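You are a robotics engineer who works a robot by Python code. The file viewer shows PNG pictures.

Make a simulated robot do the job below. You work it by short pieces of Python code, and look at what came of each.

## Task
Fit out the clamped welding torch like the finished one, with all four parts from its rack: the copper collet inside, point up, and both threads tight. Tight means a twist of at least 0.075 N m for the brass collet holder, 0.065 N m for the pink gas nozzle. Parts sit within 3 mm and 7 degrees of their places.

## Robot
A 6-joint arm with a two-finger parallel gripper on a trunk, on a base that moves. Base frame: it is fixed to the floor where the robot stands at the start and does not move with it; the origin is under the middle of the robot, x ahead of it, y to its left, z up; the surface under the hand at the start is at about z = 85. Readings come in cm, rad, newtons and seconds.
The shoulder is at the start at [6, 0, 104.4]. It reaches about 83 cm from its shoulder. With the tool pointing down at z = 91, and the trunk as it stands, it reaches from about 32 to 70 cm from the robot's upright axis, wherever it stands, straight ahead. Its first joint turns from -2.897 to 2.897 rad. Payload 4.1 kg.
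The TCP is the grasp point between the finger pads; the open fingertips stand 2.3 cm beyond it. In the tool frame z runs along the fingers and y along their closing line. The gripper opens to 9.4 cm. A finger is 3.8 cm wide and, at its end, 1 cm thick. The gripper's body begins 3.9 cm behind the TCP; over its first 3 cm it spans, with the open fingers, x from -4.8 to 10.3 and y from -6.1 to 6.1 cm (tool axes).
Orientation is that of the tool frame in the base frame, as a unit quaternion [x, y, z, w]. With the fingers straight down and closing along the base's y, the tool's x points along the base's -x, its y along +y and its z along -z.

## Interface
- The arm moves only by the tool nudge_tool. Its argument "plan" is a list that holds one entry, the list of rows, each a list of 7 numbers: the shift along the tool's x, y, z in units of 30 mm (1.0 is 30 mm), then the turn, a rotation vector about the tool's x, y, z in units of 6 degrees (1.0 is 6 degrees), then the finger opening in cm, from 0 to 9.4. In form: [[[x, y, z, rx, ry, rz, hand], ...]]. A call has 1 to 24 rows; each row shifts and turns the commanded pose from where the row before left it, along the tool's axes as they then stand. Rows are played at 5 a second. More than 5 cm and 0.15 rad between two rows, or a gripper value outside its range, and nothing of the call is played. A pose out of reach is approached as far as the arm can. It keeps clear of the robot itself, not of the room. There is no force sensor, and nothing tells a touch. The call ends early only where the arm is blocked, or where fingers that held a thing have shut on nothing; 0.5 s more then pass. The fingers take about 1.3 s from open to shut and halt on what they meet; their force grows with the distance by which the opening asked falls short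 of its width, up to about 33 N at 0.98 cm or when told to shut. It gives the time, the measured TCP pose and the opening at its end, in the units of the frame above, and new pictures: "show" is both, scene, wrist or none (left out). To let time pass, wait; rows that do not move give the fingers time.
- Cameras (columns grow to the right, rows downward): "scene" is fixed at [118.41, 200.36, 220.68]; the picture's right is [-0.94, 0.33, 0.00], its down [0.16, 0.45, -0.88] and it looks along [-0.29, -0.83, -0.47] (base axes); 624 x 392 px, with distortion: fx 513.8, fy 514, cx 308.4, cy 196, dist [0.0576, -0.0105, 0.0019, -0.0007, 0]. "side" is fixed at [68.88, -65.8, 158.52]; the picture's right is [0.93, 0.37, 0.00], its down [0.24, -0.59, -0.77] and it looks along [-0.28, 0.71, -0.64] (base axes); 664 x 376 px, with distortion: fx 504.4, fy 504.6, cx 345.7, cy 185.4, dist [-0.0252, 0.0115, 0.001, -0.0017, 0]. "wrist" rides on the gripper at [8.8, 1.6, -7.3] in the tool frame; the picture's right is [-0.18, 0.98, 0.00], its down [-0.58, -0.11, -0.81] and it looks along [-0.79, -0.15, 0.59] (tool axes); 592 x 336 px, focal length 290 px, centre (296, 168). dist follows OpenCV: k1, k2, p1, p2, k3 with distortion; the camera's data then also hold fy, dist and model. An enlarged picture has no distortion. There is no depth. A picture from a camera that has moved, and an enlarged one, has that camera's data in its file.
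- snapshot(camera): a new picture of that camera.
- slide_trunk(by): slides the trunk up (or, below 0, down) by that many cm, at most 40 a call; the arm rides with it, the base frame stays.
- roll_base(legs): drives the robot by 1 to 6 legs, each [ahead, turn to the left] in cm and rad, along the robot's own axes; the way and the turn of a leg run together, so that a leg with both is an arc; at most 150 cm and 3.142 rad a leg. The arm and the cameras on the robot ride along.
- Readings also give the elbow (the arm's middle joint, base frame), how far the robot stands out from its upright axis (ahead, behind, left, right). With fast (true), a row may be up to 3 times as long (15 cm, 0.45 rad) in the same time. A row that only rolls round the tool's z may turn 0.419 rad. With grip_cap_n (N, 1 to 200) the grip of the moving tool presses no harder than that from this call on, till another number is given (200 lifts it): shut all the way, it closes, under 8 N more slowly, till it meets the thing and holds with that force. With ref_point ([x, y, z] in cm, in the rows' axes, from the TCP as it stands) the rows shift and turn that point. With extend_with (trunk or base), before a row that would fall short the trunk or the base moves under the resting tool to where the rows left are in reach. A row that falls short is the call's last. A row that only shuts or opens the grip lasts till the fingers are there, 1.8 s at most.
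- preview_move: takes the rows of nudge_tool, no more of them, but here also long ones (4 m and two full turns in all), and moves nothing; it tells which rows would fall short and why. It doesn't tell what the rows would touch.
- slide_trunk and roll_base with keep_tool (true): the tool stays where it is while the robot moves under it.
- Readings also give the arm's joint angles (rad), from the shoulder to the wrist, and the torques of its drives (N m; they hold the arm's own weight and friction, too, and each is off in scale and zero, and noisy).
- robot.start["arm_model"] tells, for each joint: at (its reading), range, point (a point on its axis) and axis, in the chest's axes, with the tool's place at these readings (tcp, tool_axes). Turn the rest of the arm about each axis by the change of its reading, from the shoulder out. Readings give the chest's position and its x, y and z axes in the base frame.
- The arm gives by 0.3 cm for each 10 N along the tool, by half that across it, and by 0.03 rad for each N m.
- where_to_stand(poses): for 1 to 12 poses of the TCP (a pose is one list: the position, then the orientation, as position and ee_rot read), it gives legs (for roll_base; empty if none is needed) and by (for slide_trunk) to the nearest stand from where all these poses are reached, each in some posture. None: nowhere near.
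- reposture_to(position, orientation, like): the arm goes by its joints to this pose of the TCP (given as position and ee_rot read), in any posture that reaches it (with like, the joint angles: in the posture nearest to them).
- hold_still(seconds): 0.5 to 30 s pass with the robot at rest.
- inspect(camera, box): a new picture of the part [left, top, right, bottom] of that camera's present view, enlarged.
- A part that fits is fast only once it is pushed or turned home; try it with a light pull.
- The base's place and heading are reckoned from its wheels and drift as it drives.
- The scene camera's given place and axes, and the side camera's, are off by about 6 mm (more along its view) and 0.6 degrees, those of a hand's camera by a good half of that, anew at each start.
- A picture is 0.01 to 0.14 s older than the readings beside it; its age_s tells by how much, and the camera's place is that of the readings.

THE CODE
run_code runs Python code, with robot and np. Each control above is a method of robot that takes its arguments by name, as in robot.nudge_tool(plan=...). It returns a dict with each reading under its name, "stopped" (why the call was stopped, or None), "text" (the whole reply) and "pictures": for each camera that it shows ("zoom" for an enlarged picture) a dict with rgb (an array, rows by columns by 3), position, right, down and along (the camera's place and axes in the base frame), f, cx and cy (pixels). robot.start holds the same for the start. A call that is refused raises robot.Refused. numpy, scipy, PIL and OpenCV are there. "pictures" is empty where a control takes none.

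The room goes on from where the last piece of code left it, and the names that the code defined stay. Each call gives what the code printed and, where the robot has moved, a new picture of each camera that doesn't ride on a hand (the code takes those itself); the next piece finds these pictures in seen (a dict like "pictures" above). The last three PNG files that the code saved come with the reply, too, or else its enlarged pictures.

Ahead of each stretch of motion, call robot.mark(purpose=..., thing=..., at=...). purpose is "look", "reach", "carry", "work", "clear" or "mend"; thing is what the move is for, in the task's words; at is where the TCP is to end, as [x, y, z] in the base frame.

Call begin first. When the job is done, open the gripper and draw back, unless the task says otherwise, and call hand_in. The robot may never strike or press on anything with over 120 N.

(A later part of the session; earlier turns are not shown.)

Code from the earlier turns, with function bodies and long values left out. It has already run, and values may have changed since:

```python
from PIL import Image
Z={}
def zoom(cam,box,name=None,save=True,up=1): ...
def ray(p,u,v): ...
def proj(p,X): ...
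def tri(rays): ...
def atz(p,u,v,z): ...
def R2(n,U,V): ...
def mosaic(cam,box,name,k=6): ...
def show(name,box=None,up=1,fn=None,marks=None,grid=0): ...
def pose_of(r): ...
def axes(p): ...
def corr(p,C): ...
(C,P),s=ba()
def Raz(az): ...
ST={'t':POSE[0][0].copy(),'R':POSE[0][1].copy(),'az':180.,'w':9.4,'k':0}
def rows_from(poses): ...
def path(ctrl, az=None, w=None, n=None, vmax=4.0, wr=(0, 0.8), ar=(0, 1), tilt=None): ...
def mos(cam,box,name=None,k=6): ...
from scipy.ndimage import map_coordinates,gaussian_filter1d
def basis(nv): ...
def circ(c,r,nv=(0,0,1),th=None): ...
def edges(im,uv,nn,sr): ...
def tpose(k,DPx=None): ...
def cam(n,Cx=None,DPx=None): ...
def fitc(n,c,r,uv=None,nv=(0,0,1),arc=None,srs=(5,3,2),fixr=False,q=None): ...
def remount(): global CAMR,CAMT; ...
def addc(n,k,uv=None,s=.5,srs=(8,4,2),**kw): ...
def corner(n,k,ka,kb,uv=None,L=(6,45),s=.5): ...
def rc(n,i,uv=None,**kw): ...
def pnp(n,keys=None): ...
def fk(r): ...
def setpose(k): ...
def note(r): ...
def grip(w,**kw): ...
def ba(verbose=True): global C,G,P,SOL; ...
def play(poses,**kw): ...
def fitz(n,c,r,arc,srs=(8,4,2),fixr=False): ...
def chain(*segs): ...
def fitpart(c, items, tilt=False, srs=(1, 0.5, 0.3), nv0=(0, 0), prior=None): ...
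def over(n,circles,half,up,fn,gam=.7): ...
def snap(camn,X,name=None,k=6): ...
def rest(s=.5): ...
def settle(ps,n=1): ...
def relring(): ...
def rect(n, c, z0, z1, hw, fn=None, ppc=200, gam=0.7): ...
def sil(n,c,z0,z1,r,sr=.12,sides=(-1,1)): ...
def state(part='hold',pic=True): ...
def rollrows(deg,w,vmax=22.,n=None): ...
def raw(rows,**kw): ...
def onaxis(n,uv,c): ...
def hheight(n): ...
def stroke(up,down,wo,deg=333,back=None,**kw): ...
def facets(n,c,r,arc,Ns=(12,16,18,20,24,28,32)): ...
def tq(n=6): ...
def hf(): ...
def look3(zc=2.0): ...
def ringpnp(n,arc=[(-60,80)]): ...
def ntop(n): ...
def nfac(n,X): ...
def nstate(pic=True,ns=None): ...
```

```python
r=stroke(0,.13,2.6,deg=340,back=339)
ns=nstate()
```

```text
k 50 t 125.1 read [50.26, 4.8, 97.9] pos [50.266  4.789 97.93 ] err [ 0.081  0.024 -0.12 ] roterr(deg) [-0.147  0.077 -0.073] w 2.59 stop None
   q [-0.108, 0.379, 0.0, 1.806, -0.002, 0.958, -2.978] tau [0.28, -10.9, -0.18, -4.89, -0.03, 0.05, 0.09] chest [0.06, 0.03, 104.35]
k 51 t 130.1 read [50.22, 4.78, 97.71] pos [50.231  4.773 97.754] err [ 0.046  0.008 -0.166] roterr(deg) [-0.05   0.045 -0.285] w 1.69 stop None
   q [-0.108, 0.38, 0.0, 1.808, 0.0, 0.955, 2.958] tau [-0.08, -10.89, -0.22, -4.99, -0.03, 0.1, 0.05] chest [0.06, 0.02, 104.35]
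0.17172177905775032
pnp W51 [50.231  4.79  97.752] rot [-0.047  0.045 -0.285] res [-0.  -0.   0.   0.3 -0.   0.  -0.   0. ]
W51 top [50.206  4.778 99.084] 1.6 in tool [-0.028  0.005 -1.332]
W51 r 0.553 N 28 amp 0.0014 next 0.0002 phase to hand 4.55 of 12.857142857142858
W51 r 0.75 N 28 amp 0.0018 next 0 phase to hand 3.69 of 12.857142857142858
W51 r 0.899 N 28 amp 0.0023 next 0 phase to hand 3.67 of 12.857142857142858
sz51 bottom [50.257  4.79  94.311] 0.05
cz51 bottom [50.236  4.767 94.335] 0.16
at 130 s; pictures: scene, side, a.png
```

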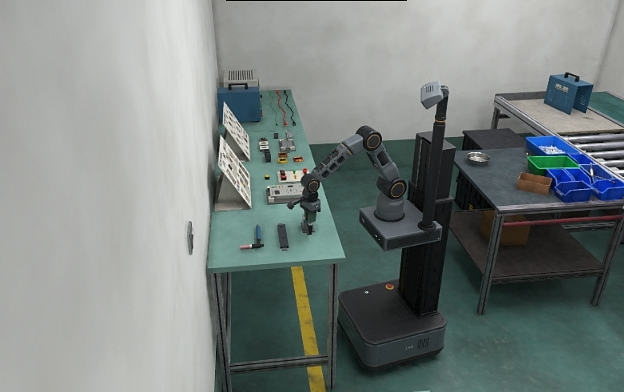

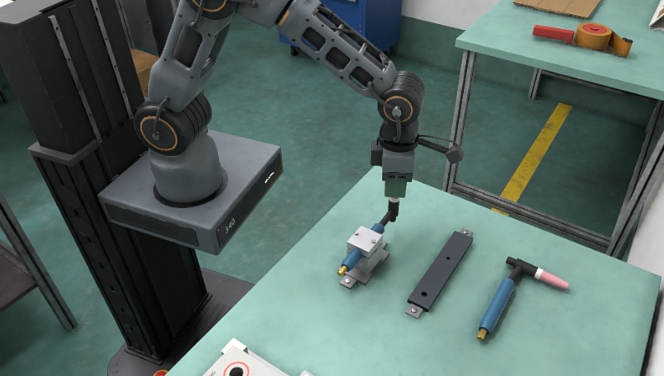

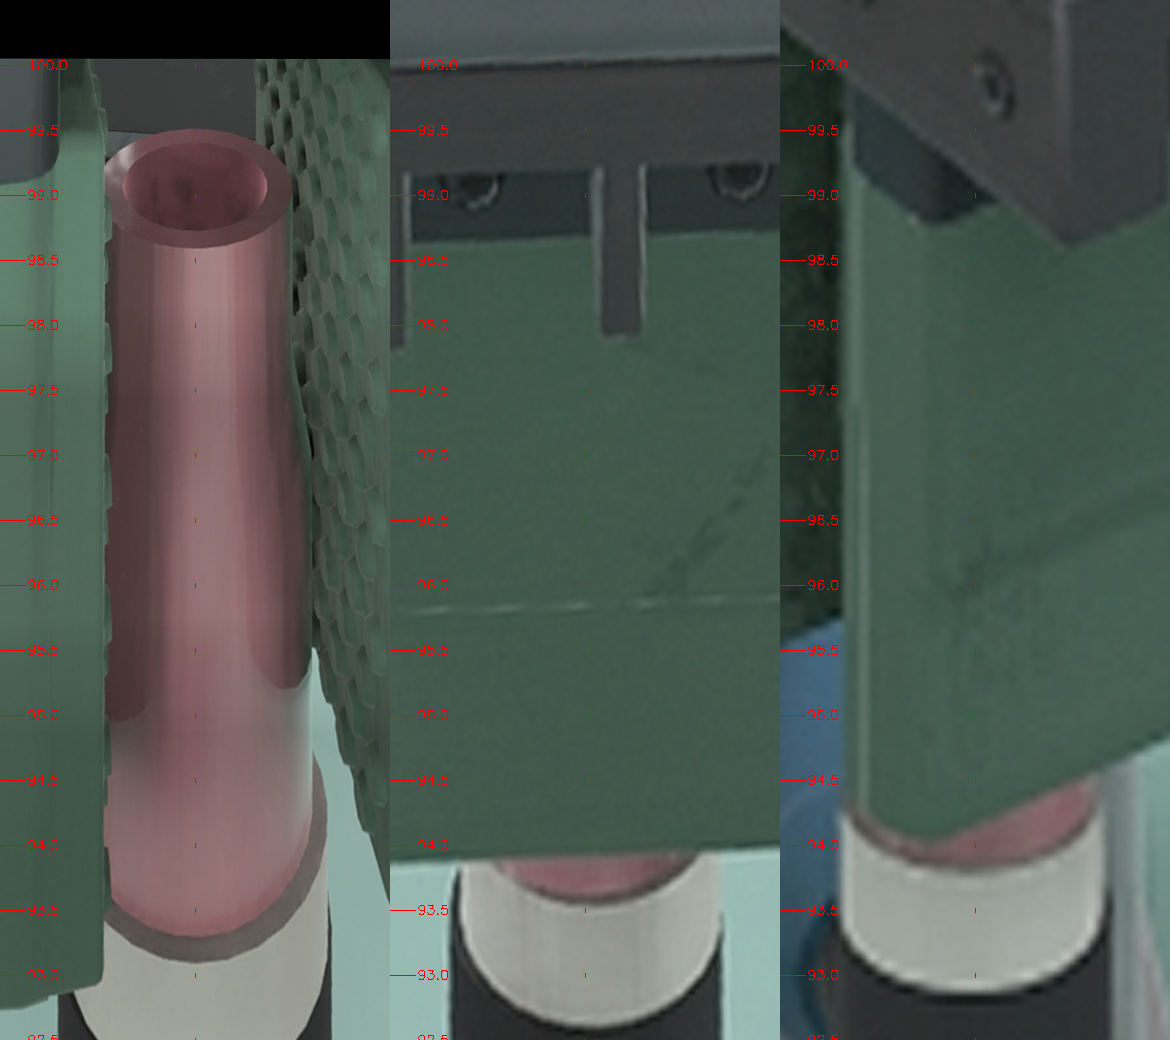

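```python
def nphase():
    X=np.r_[P['head'][:2],99.08];n=snap('wrist',X)
    best=min((fitc(n,X+[dx,dy,dz],.55,srs=(6,3,2),fixr=True) for dx in(-.05,.05) for dy in(-.05,.05) for dz in (-.06,0,.06)),key=lambda f:f['mad'])
    f=fitc(n,best['c'],.55,srs=(2,));q=cam(n);c=f['c'];r=f['r'];v=q['position']-c
    rel=np.radians(np.arange(-180,180,.5));th=np.arctan2(v[1],v[0])+rel
    uvs=proj(q,circ(c,r,th=th));tg=proj(q,circ(c,r,th=th+1e-3))-uvs;tg/=np.linalg.norm(tg,axis=1)[:,None];nn=tg[:,::-1]*[1,-1]
    e,g=edges(q['rgb'],uvs,nn,2.5);dr=((proj(q,circ(c,r+.01,th=th))-uvs)*nn).sum(1)/.01;y=((e-uvs)*nn).sum(1)/dr
    y=(y-gaussian_filter1d(y,30)).clip(-.01,.01);a=(y*np.exp(28j*rel)).mean()*2;t,R=tpose(ST['k'])
    ph=np.degrees(np.angle(a))/28;print('   phase',round(ph,2),'amp',round(abs(a),4),'in tool',R.T@(c-t));return ph
r=raw([[0]*6+[2.6]]+rollrows(-180,2.6))
r=raw([[0]*7]);ph=[nphase()]
r=raw(rollrows(45,0,n=3));ph.append(nphase())
wrap=lambda d:(d+3)%(360/28)-3
for i in range(4):
    r=raw([[0,0,0,0,0,19.3/12,0]]*2);ph.append(nphase())
    if wrap(ph[-1]-ph[-2])>5: break
print(ph,[wrap(d) for d in np.diff(ph)])
ns=nstate()
```

```text
k 52 t 133.1 read [50.2, 4.83, 97.81] pos [50.195  4.797 97.798] err [ 0.01   0.032 -0.122] roterr(deg) [-0.036 -0.142  0.052] w 2.59 stop None
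   q [-0.108, 0.377, 0.0, 1.813, 0.0, 0.949, -0.188] tau [0.46, -11.39, -0.16, -4.67, 0.02, 0.07, 0.05] chest [0.06, 0.02, 104.35]
k 53 t 134.3 read [50.21, 4.81, 97.81] pos [50.203  4.786 97.803] err [ 0.018  0.021 -0.117] roterr(deg) [ 0.003 -0.109  0.039] w 1.7 stop None
   q [-0.108, 0.377, 0.0, 1.812, 0.0, 0.951, -0.188] tau [-0.16, -11.08, -0.16, -4.91, -0.09, 0.07, 0.07] chest [0.06, 0.02, 104.34]
   phase 3.65 amp 0.0017 in tool [ 0.015  0.005 -1.315]
k 54 t 135.3 read [50.21, 4.82, 97.79] pos [50.222  4.795 97.778] err [ 0.037  0.03  -0.142] roterr(deg) [-0.102 -0.098 -0.148] w 1.7 stop None
   q [-0.108, 0.377, 0.0, 1.812, -0.003, 0.951, 0.602] tau [-0.01, -11.13, -0.05, -4.78, 0.06, 0.09, 0.03] chest [0.06, 0.02, 104.35]
   phase 4.93 amp 0.0015 in tool [-0.009  0.    -1.3  ]
k 55 t 136.1 read [50.21, 4.82, 97.78] pos [50.19   4.779 97.78 ] err [ 0.005  0.014 -0.14 ] roterr(deg) [-0.191 -0.132 -0.126] w 1.7 stop None
   q [-0.108, 0.377, 0.0, 1.812, -0.003, 0.951, 0.939] tau [-0.02, -10.8, -0.17, -5.06, 0.06, 0.16, 0.08] chest [0.06, 0.02, 104.35]
   phase 4.34 amp 0.0013 in tool [ 0.035  0.009 -1.328]
k 56 t 136.8 read [50.21, 4.83, 97.78] pos [50.222  4.787 97.772] err [ 0.037  0.022 -0.148] roterr(deg) [-0.155 -0.003 -0.092] w 1.7 stop None
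   q [-0.108, 0.379, 0.0, 1.81, -0.003, 0.953, 1.274] tau [0.17, -10.88, -0.22, -4.84, 0.04, 0.09, 0.14] chest [0.06, 0.02, 104.35]
   phase 5.85 amp 0.0012 in tool [ 0.018  0.009 -1.322]
k 57 t 137.5 read [50.22, 4.85, 97.78] pos [50.227  4.851 97.771] err [ 0.042  0.086 -0.149] roterr(deg) [-0.183  0.025  0.017] w 1.7 stop None
   q [-0.11, 0.379, 0.0, 1.81, -0.003, 0.955, 1.611] tau [0.1, -10.89, -0.12, -4.85, 0.01, 0.1, 0.16] chest [0.06, 0.03, 104.35]
   phase -3.99 amp 0.0014 in tool [-0.026  0.006 -1.308]
k 58 t 138.4 read [50.24, 4.88, 97.78] pos [50.24   4.813 97.779] err [ 0.055  0.048 -0.141] roterr(deg) [-0.14   0.051 -0.246] w 1.71 stop None
   q [-0.11, 0.38, 0.0, 1.808, -0.003, 0.955, 1.953] tau [-0.32, -10.86, -0.05, -4.9, -0.01, 0.14, 0.16] chest [0.06, 0.02, 104.35]
   phase 4.49 amp 0.0014 in tool [-0.047  0.005 -1.314]
[np.float64(3.6508724678043873), np.float64(4.926594982363234), np.float64(4.3402351783214606), np.float64(5.846564706386858), np.float64(-3.9889453198417977), np.float64(4.491743298866817)] [np.float64(1.275722514558847), np.float64(-0.5863598040417735), np.float64(1.5063295280653977), np.float64(3.0216328309142018), np.float64(8.480688618708616)]
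0.16616725344370703
pnp W58 [50.223  4.834 97.769] rot [-0.136  0.054 -0.246] res [-0.  -0.  -0.3  0.4 -0.2  0.   0.  -0. ]
W58 top [50.209  4.776 99.073] 1.57 in tool [-0.063  0.001 -1.304]
W58 r 0.552 N 28 amp 0.0012 next 0.0006 phase to hand 4.41 of 12.857142857142858
W58 r 0.751 N 28 amp 0.0017 next 0 phase to hand 4.17 of 12.857142857142858
W58 r 1.017 N 28 amp 0.0007 next 0 phase to hand 0.07 of 12.857142857142858
sz58 bottom [50.24   4.786 94.308] 0.07
cz58 bottom [50.233  4.768 94.325] 0.1
at 138 s; pictures: scene, side, a.png
```

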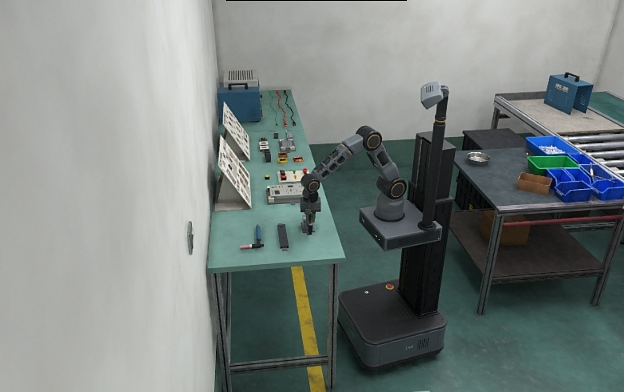

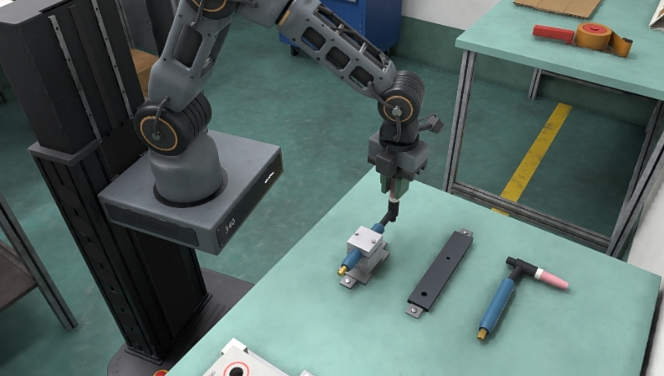

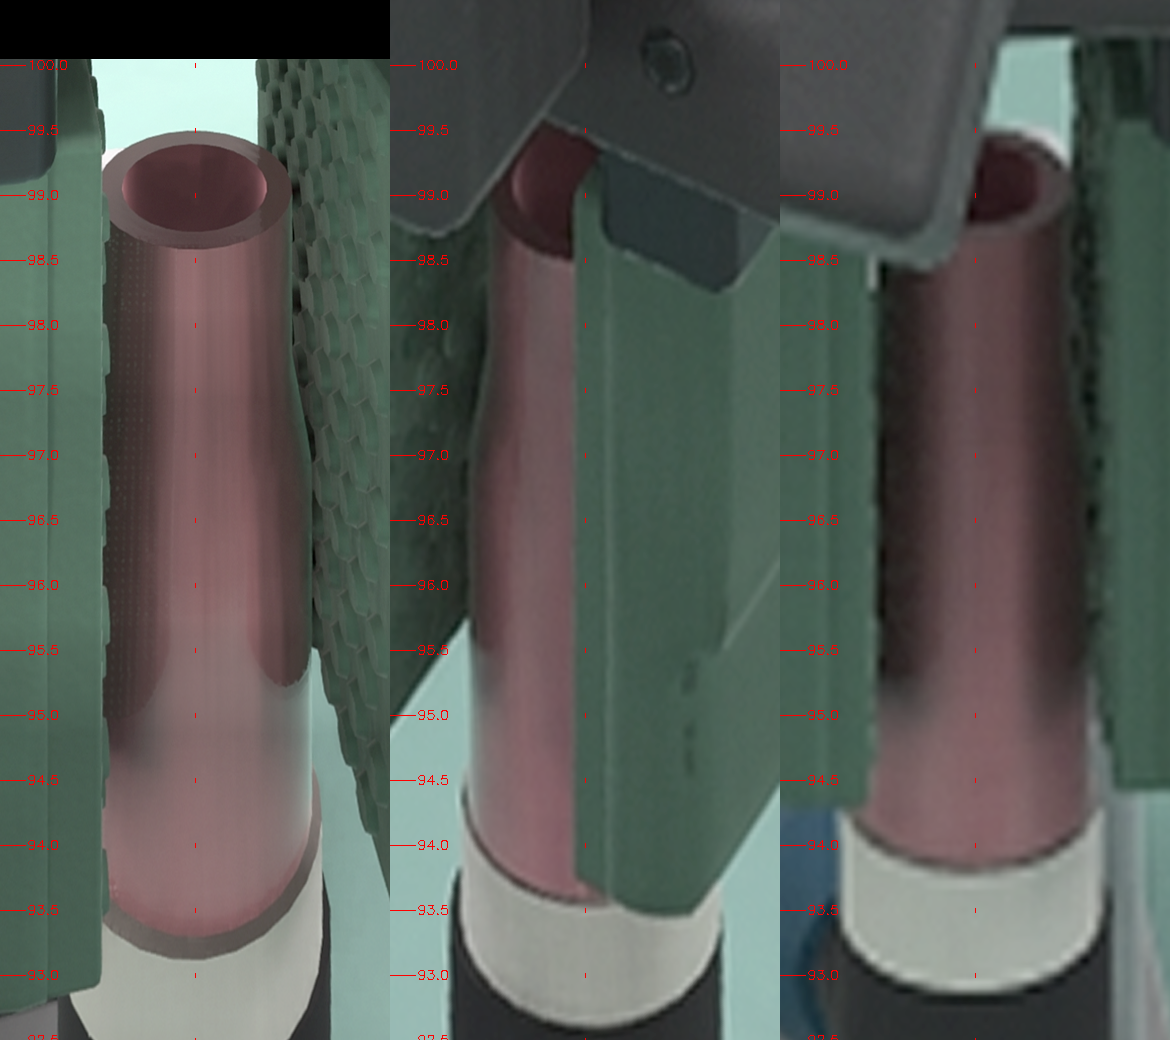

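```python
wrap=lambda d:(d+2)%(360/28)-2
for i in range(4):
    r=raw(([[0]*7] if i==0 else [])+[[0,0,0,0,0,9/6,0]],grip_cap_n=19);ph.append(nphase());s_=wrap(ph[-1]-ph[-2]);print('slip',s_,'of 9')
    if s_>7.3: break
tq(3)
```

```text
k 59 t 139.3 read [50.22, 4.82, 97.78] pos [50.192  4.788 97.77 ] err [ 0.007  0.023 -0.15 ] roterr(deg) [-0.073  0.033 -0.026] w 1.67 stop None
   q [-0.108, 0.379, 0.0, 1.81, -0.002, 0.955, 2.103] tau [0.37, -11.17, -0.13, -4.66, -0.17, 0.2, 0.11] chest [0.07, 0.03, 104.35]
   phase 0.06 amp 0.0015 in tool [ 0.007  0.004 -1.313]
slip 8.424386424085249 of 9
tau7 [0.09, 0.06, 0.07] net 0.016
at 141 s; pictures: scene, side, 537_zoom.png
```

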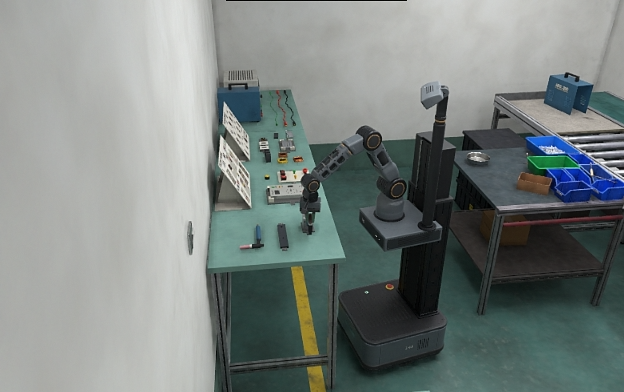

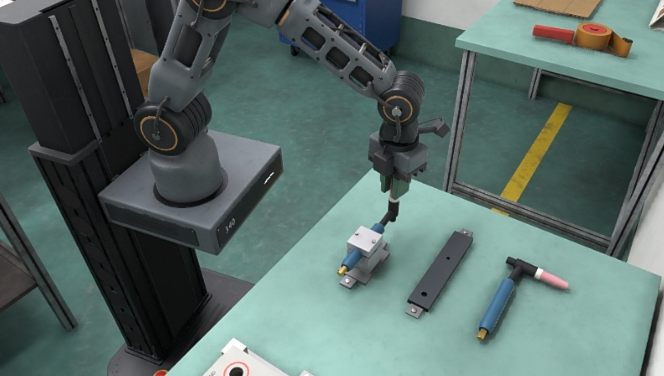

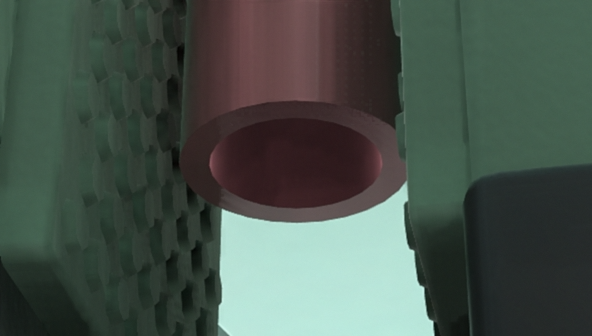

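```python
r=raw([[0]*7],grip_cap_n=10)
r=raw([[0,0,-.2/3,0,0,0,0]]*2+[[0]*7])
ns=nstate()
```

```text
k 60 t 141.5 read [50.22, 4.82, 97.78] pos [50.192  4.788 97.77 ] err [ 0.007  0.023 -0.15 ] roterr(deg) [-0.074  0.033 -0.015] w 1.74 stop None
   q [-0.108, 0.379, 0.0, 1.81, -0.002, 0.955, 2.103] tau [-0.03, -11.05, -0.3, -4.93, -0.05, 0.13, 0.04] chest [0.06, 0.03, 104.35]
k 61 t 142.2 read [50.23, 4.83, 97.83] pos [50.206  4.793 97.844] err [ 0.021  0.028 -0.476] roterr(deg) [-0.12   0.116 -0.065] w 1.74 stop None
   q [-0.108, 0.377, 0.0, 1.808, -0.002, 0.958, 2.105] tau [-0.22, -14.24, -0.1, -7.04, -0.12, 0.14, 0.06] chest [0.11, 0.03, 104.33]
0.17094413966414168
pnp W61 [50.219  4.795 97.836] rot [-0.12   0.114 -0.065] res [ 0.  -0.   0.3  0.  -0.2  0.  -0.   0. ]
W61 top [50.206  4.778 99.085] 2.28 in tool [-0.025 -0.007 -1.249]
W61 r 0.552 N 28 amp 0.0014 next 0.0007 phase to hand -0.02 of 12.857142857142858
W61 r 0.759 N 28 amp 0.0013 next 0 phase to hand 1.97 of 12.857142857142858
W61 r 0.896 N 28 amp 0.0026 next 0 phase to hand 0.55 of 12.857142857142858
sz61 bottom [50.26   4.791 94.299] 0.3
cz61 bottom [50.238  4.766 94.324] 0.09
at 142 s; pictures: scene, side, a.png
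```

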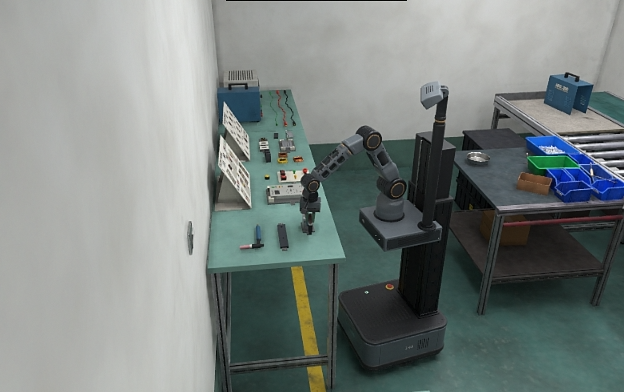

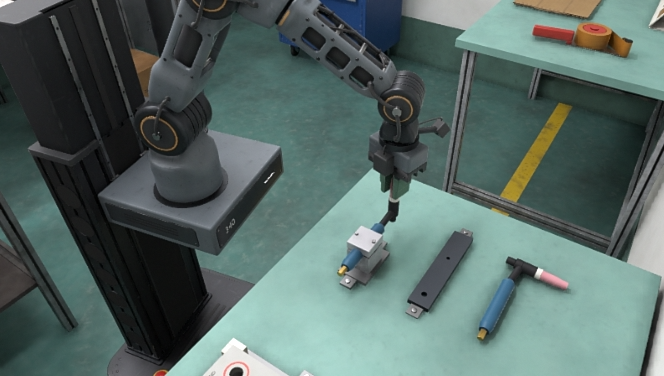

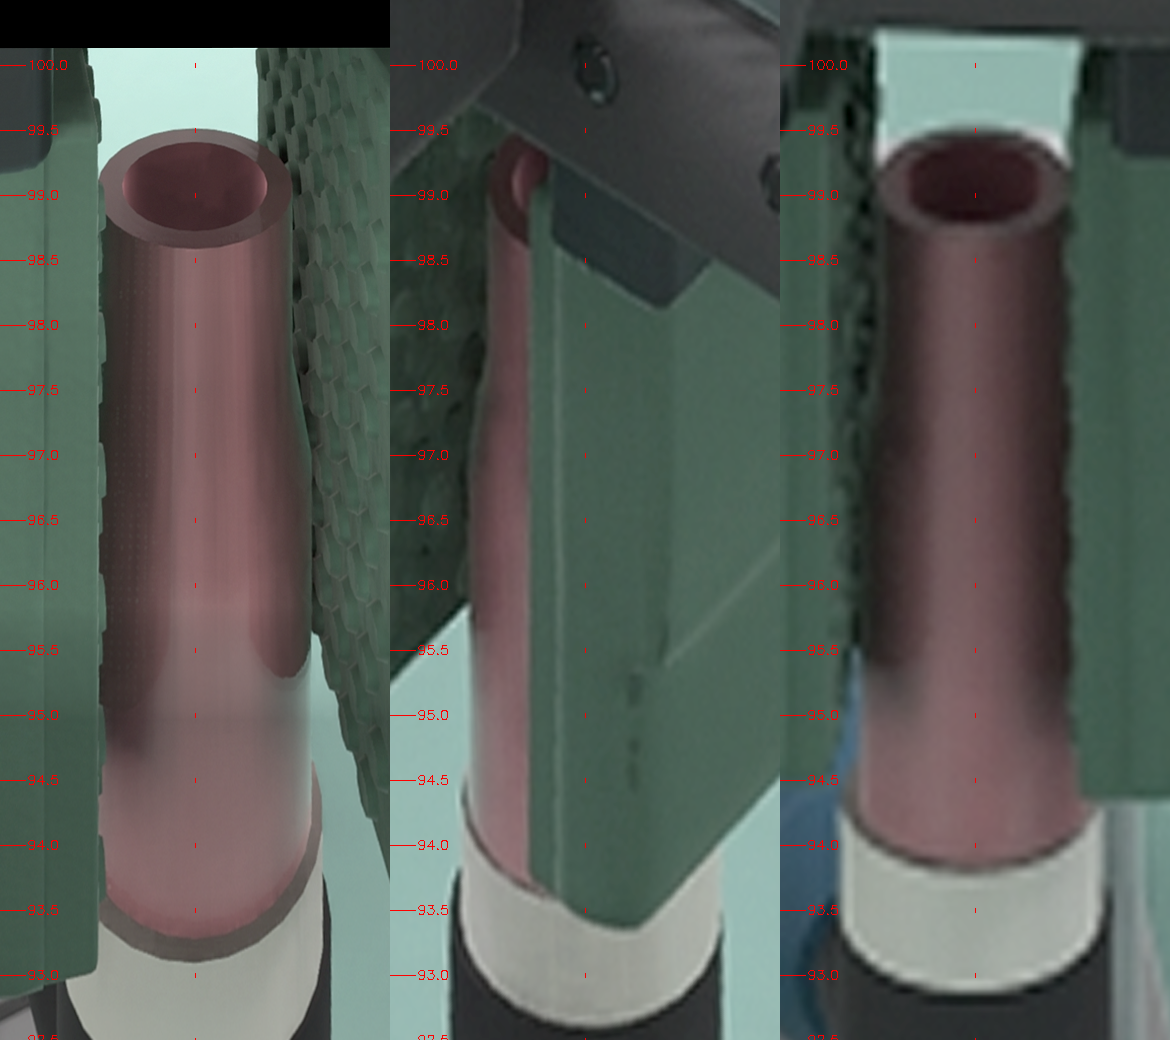

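```python
robot.mark(purpose='clear',thing='pink gas nozzle',at=[44,4,113])
r=raw([[0]*6+[3.2]],grip_cap_n=200)
x,y,z=ST['t']
r=play(settle(path([[x,y,102],[x,y,110],[44,4,113]],w=9.4,vmax=3)))
a=snap('side',P['head']+[0,0,1]);b=snap('scene',P['head']+[0,0,1],k=12)
X=np.r_[P['head'][:2],99.09]
x=fitpart(X,[(n,dz,r_,arc,2.5) for n in(a,b) for dz,r_,arc in[(0,.55,[(-180,180)]),(0,.75,[(100,260)])]])
y=fitpart(P['ring2'],[(n,-.9,1.0,[(-70,70)],2.5) for n in(a,b)])
print('nozzle top - shoulder',x[:3]-P['shoulder'],'ring top - shoulder',y[:3]-P['shoulder'])
show(a,[182,20,482,370],3,'a');zoom('side',[320,160,600,350],'b',up=2);zoom('scene',[225,195,335,265],'c',up=2)
```

```text
k 62 t 143.2 read [50.28, 4.78, 98.24] pos [50.253  4.807 98.248] err [ 0.068  0.042 -0.072] roterr(deg) [-0.132  0.077 -0.093] w 3.28 stop None
   q [-0.108, 0.374, 0.0, 1.803, -0.002, 0.967, 2.105] tau [0.19, -10.74, -0.13, -4.78, -0.05, 0.12, 0.06] chest [0.05, 0.03, 104.35]
k 63 t 145.2 read [43.88, 4.14, 112.88] pos [ 43.939   4.076 112.851] err [-0.061  0.076 -0.149] roterr(deg) [-0.068 -0.104 -0.015] w 9.4 stop None
   q [-0.106, 0.033, 0.0, 1.791, -0.002, 1.318, 2.101] tau [0.57, -7.68, -0.14, -5.79, -0.04, 0.13, 0.04] chest [0.06, 0.02, 104.34]
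fit [50.211  4.776 99.09 ] tilt deg [-0. -0.] [('sz63', -0.02, 0.05), ('sz63', -0.03, 0.07), ('cz63', -0.02, 0.09), ('cz63', -0.01, 0.26)]
fit [50.253  4.788 94.402] tilt deg [-0. -0.] [('sz63', 0.02, 0.06), ('cz63', -0.01, 0.1)]
nozzle top - shoulder [ 0.006 -0.001  5.589] ring top - shoulder [0.047 0.011 0.901]
at 145 s; pictures: scene, side, a.png, b.png, c.png
```

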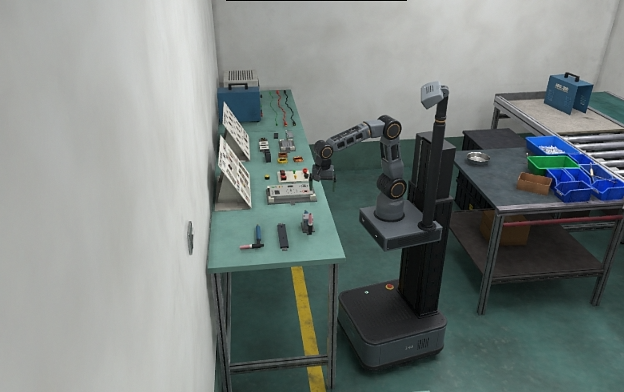

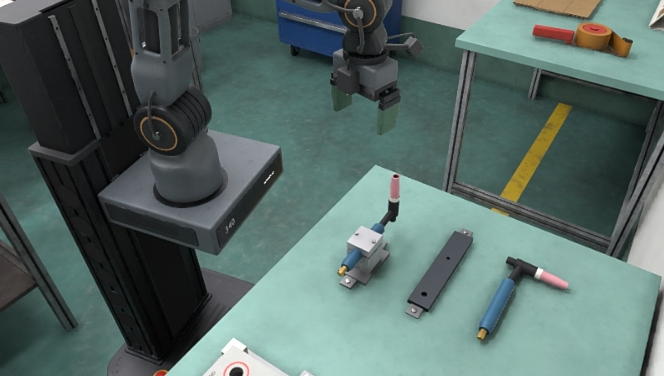

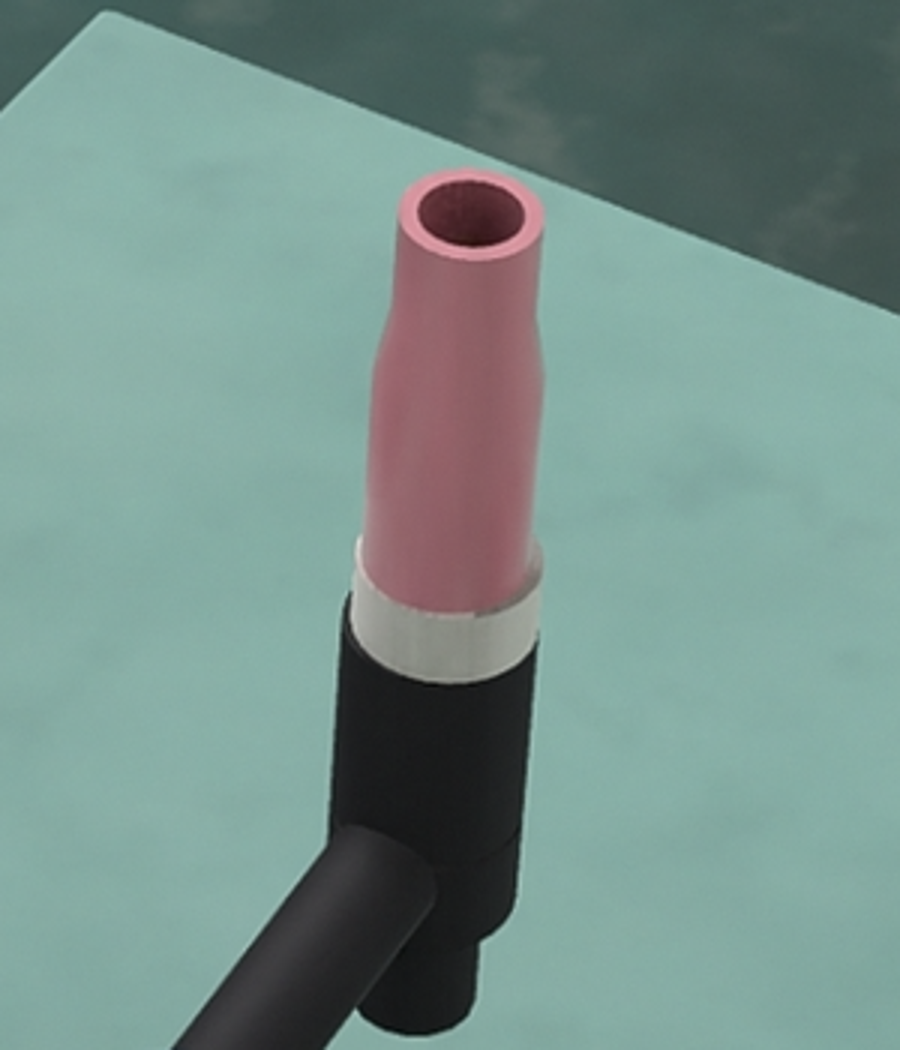

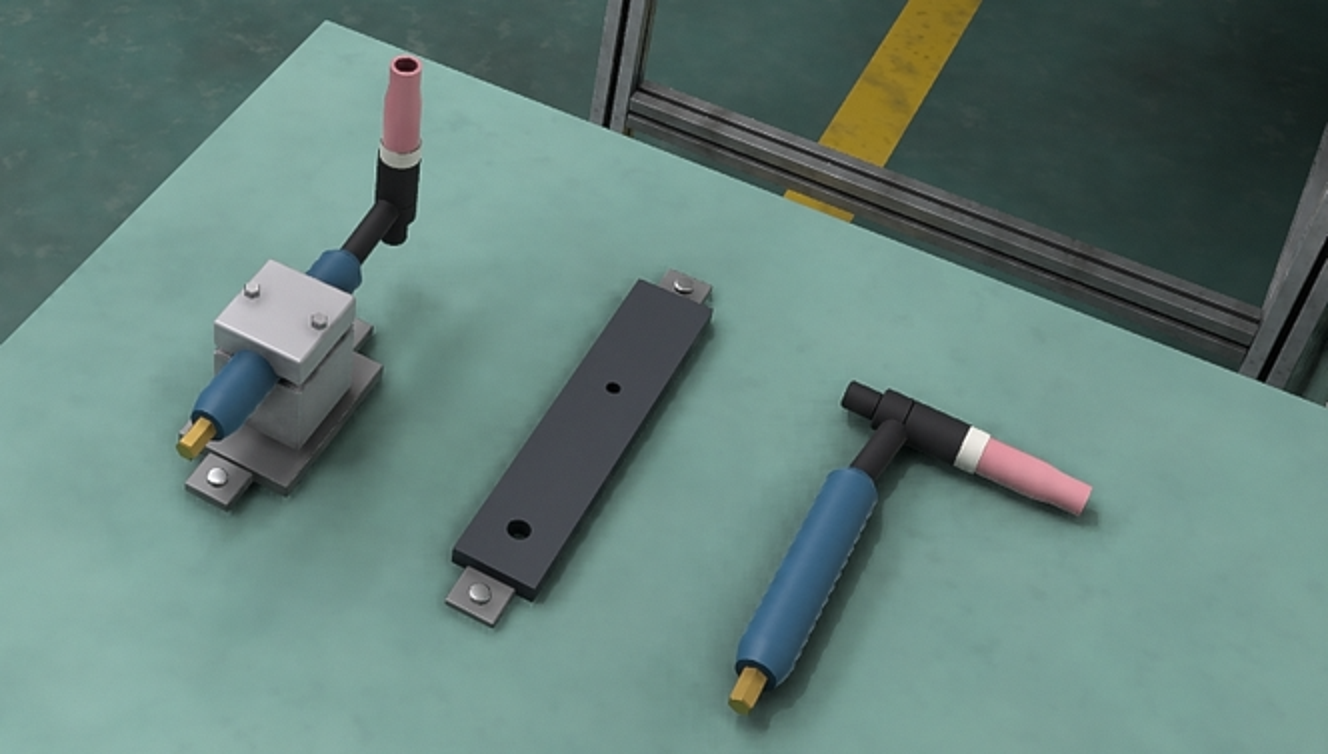

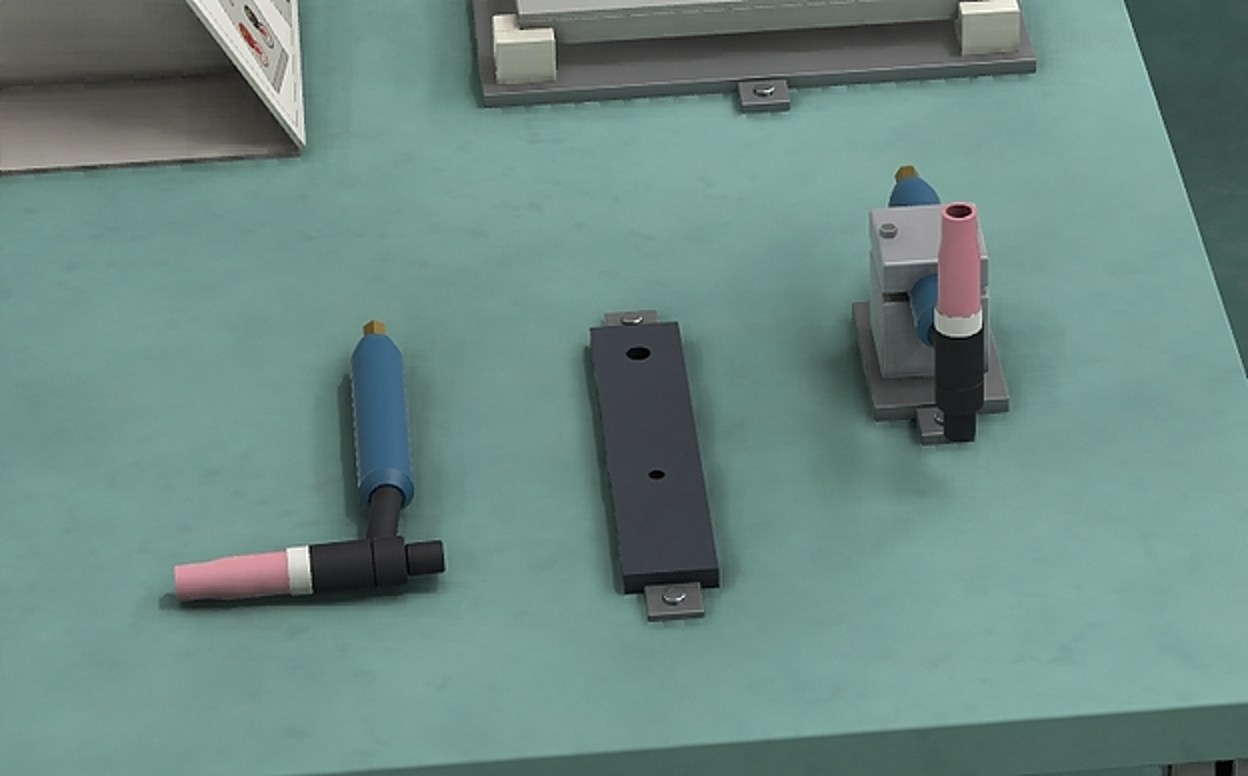

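Request:
hand_in()

```text
Handed in.
```

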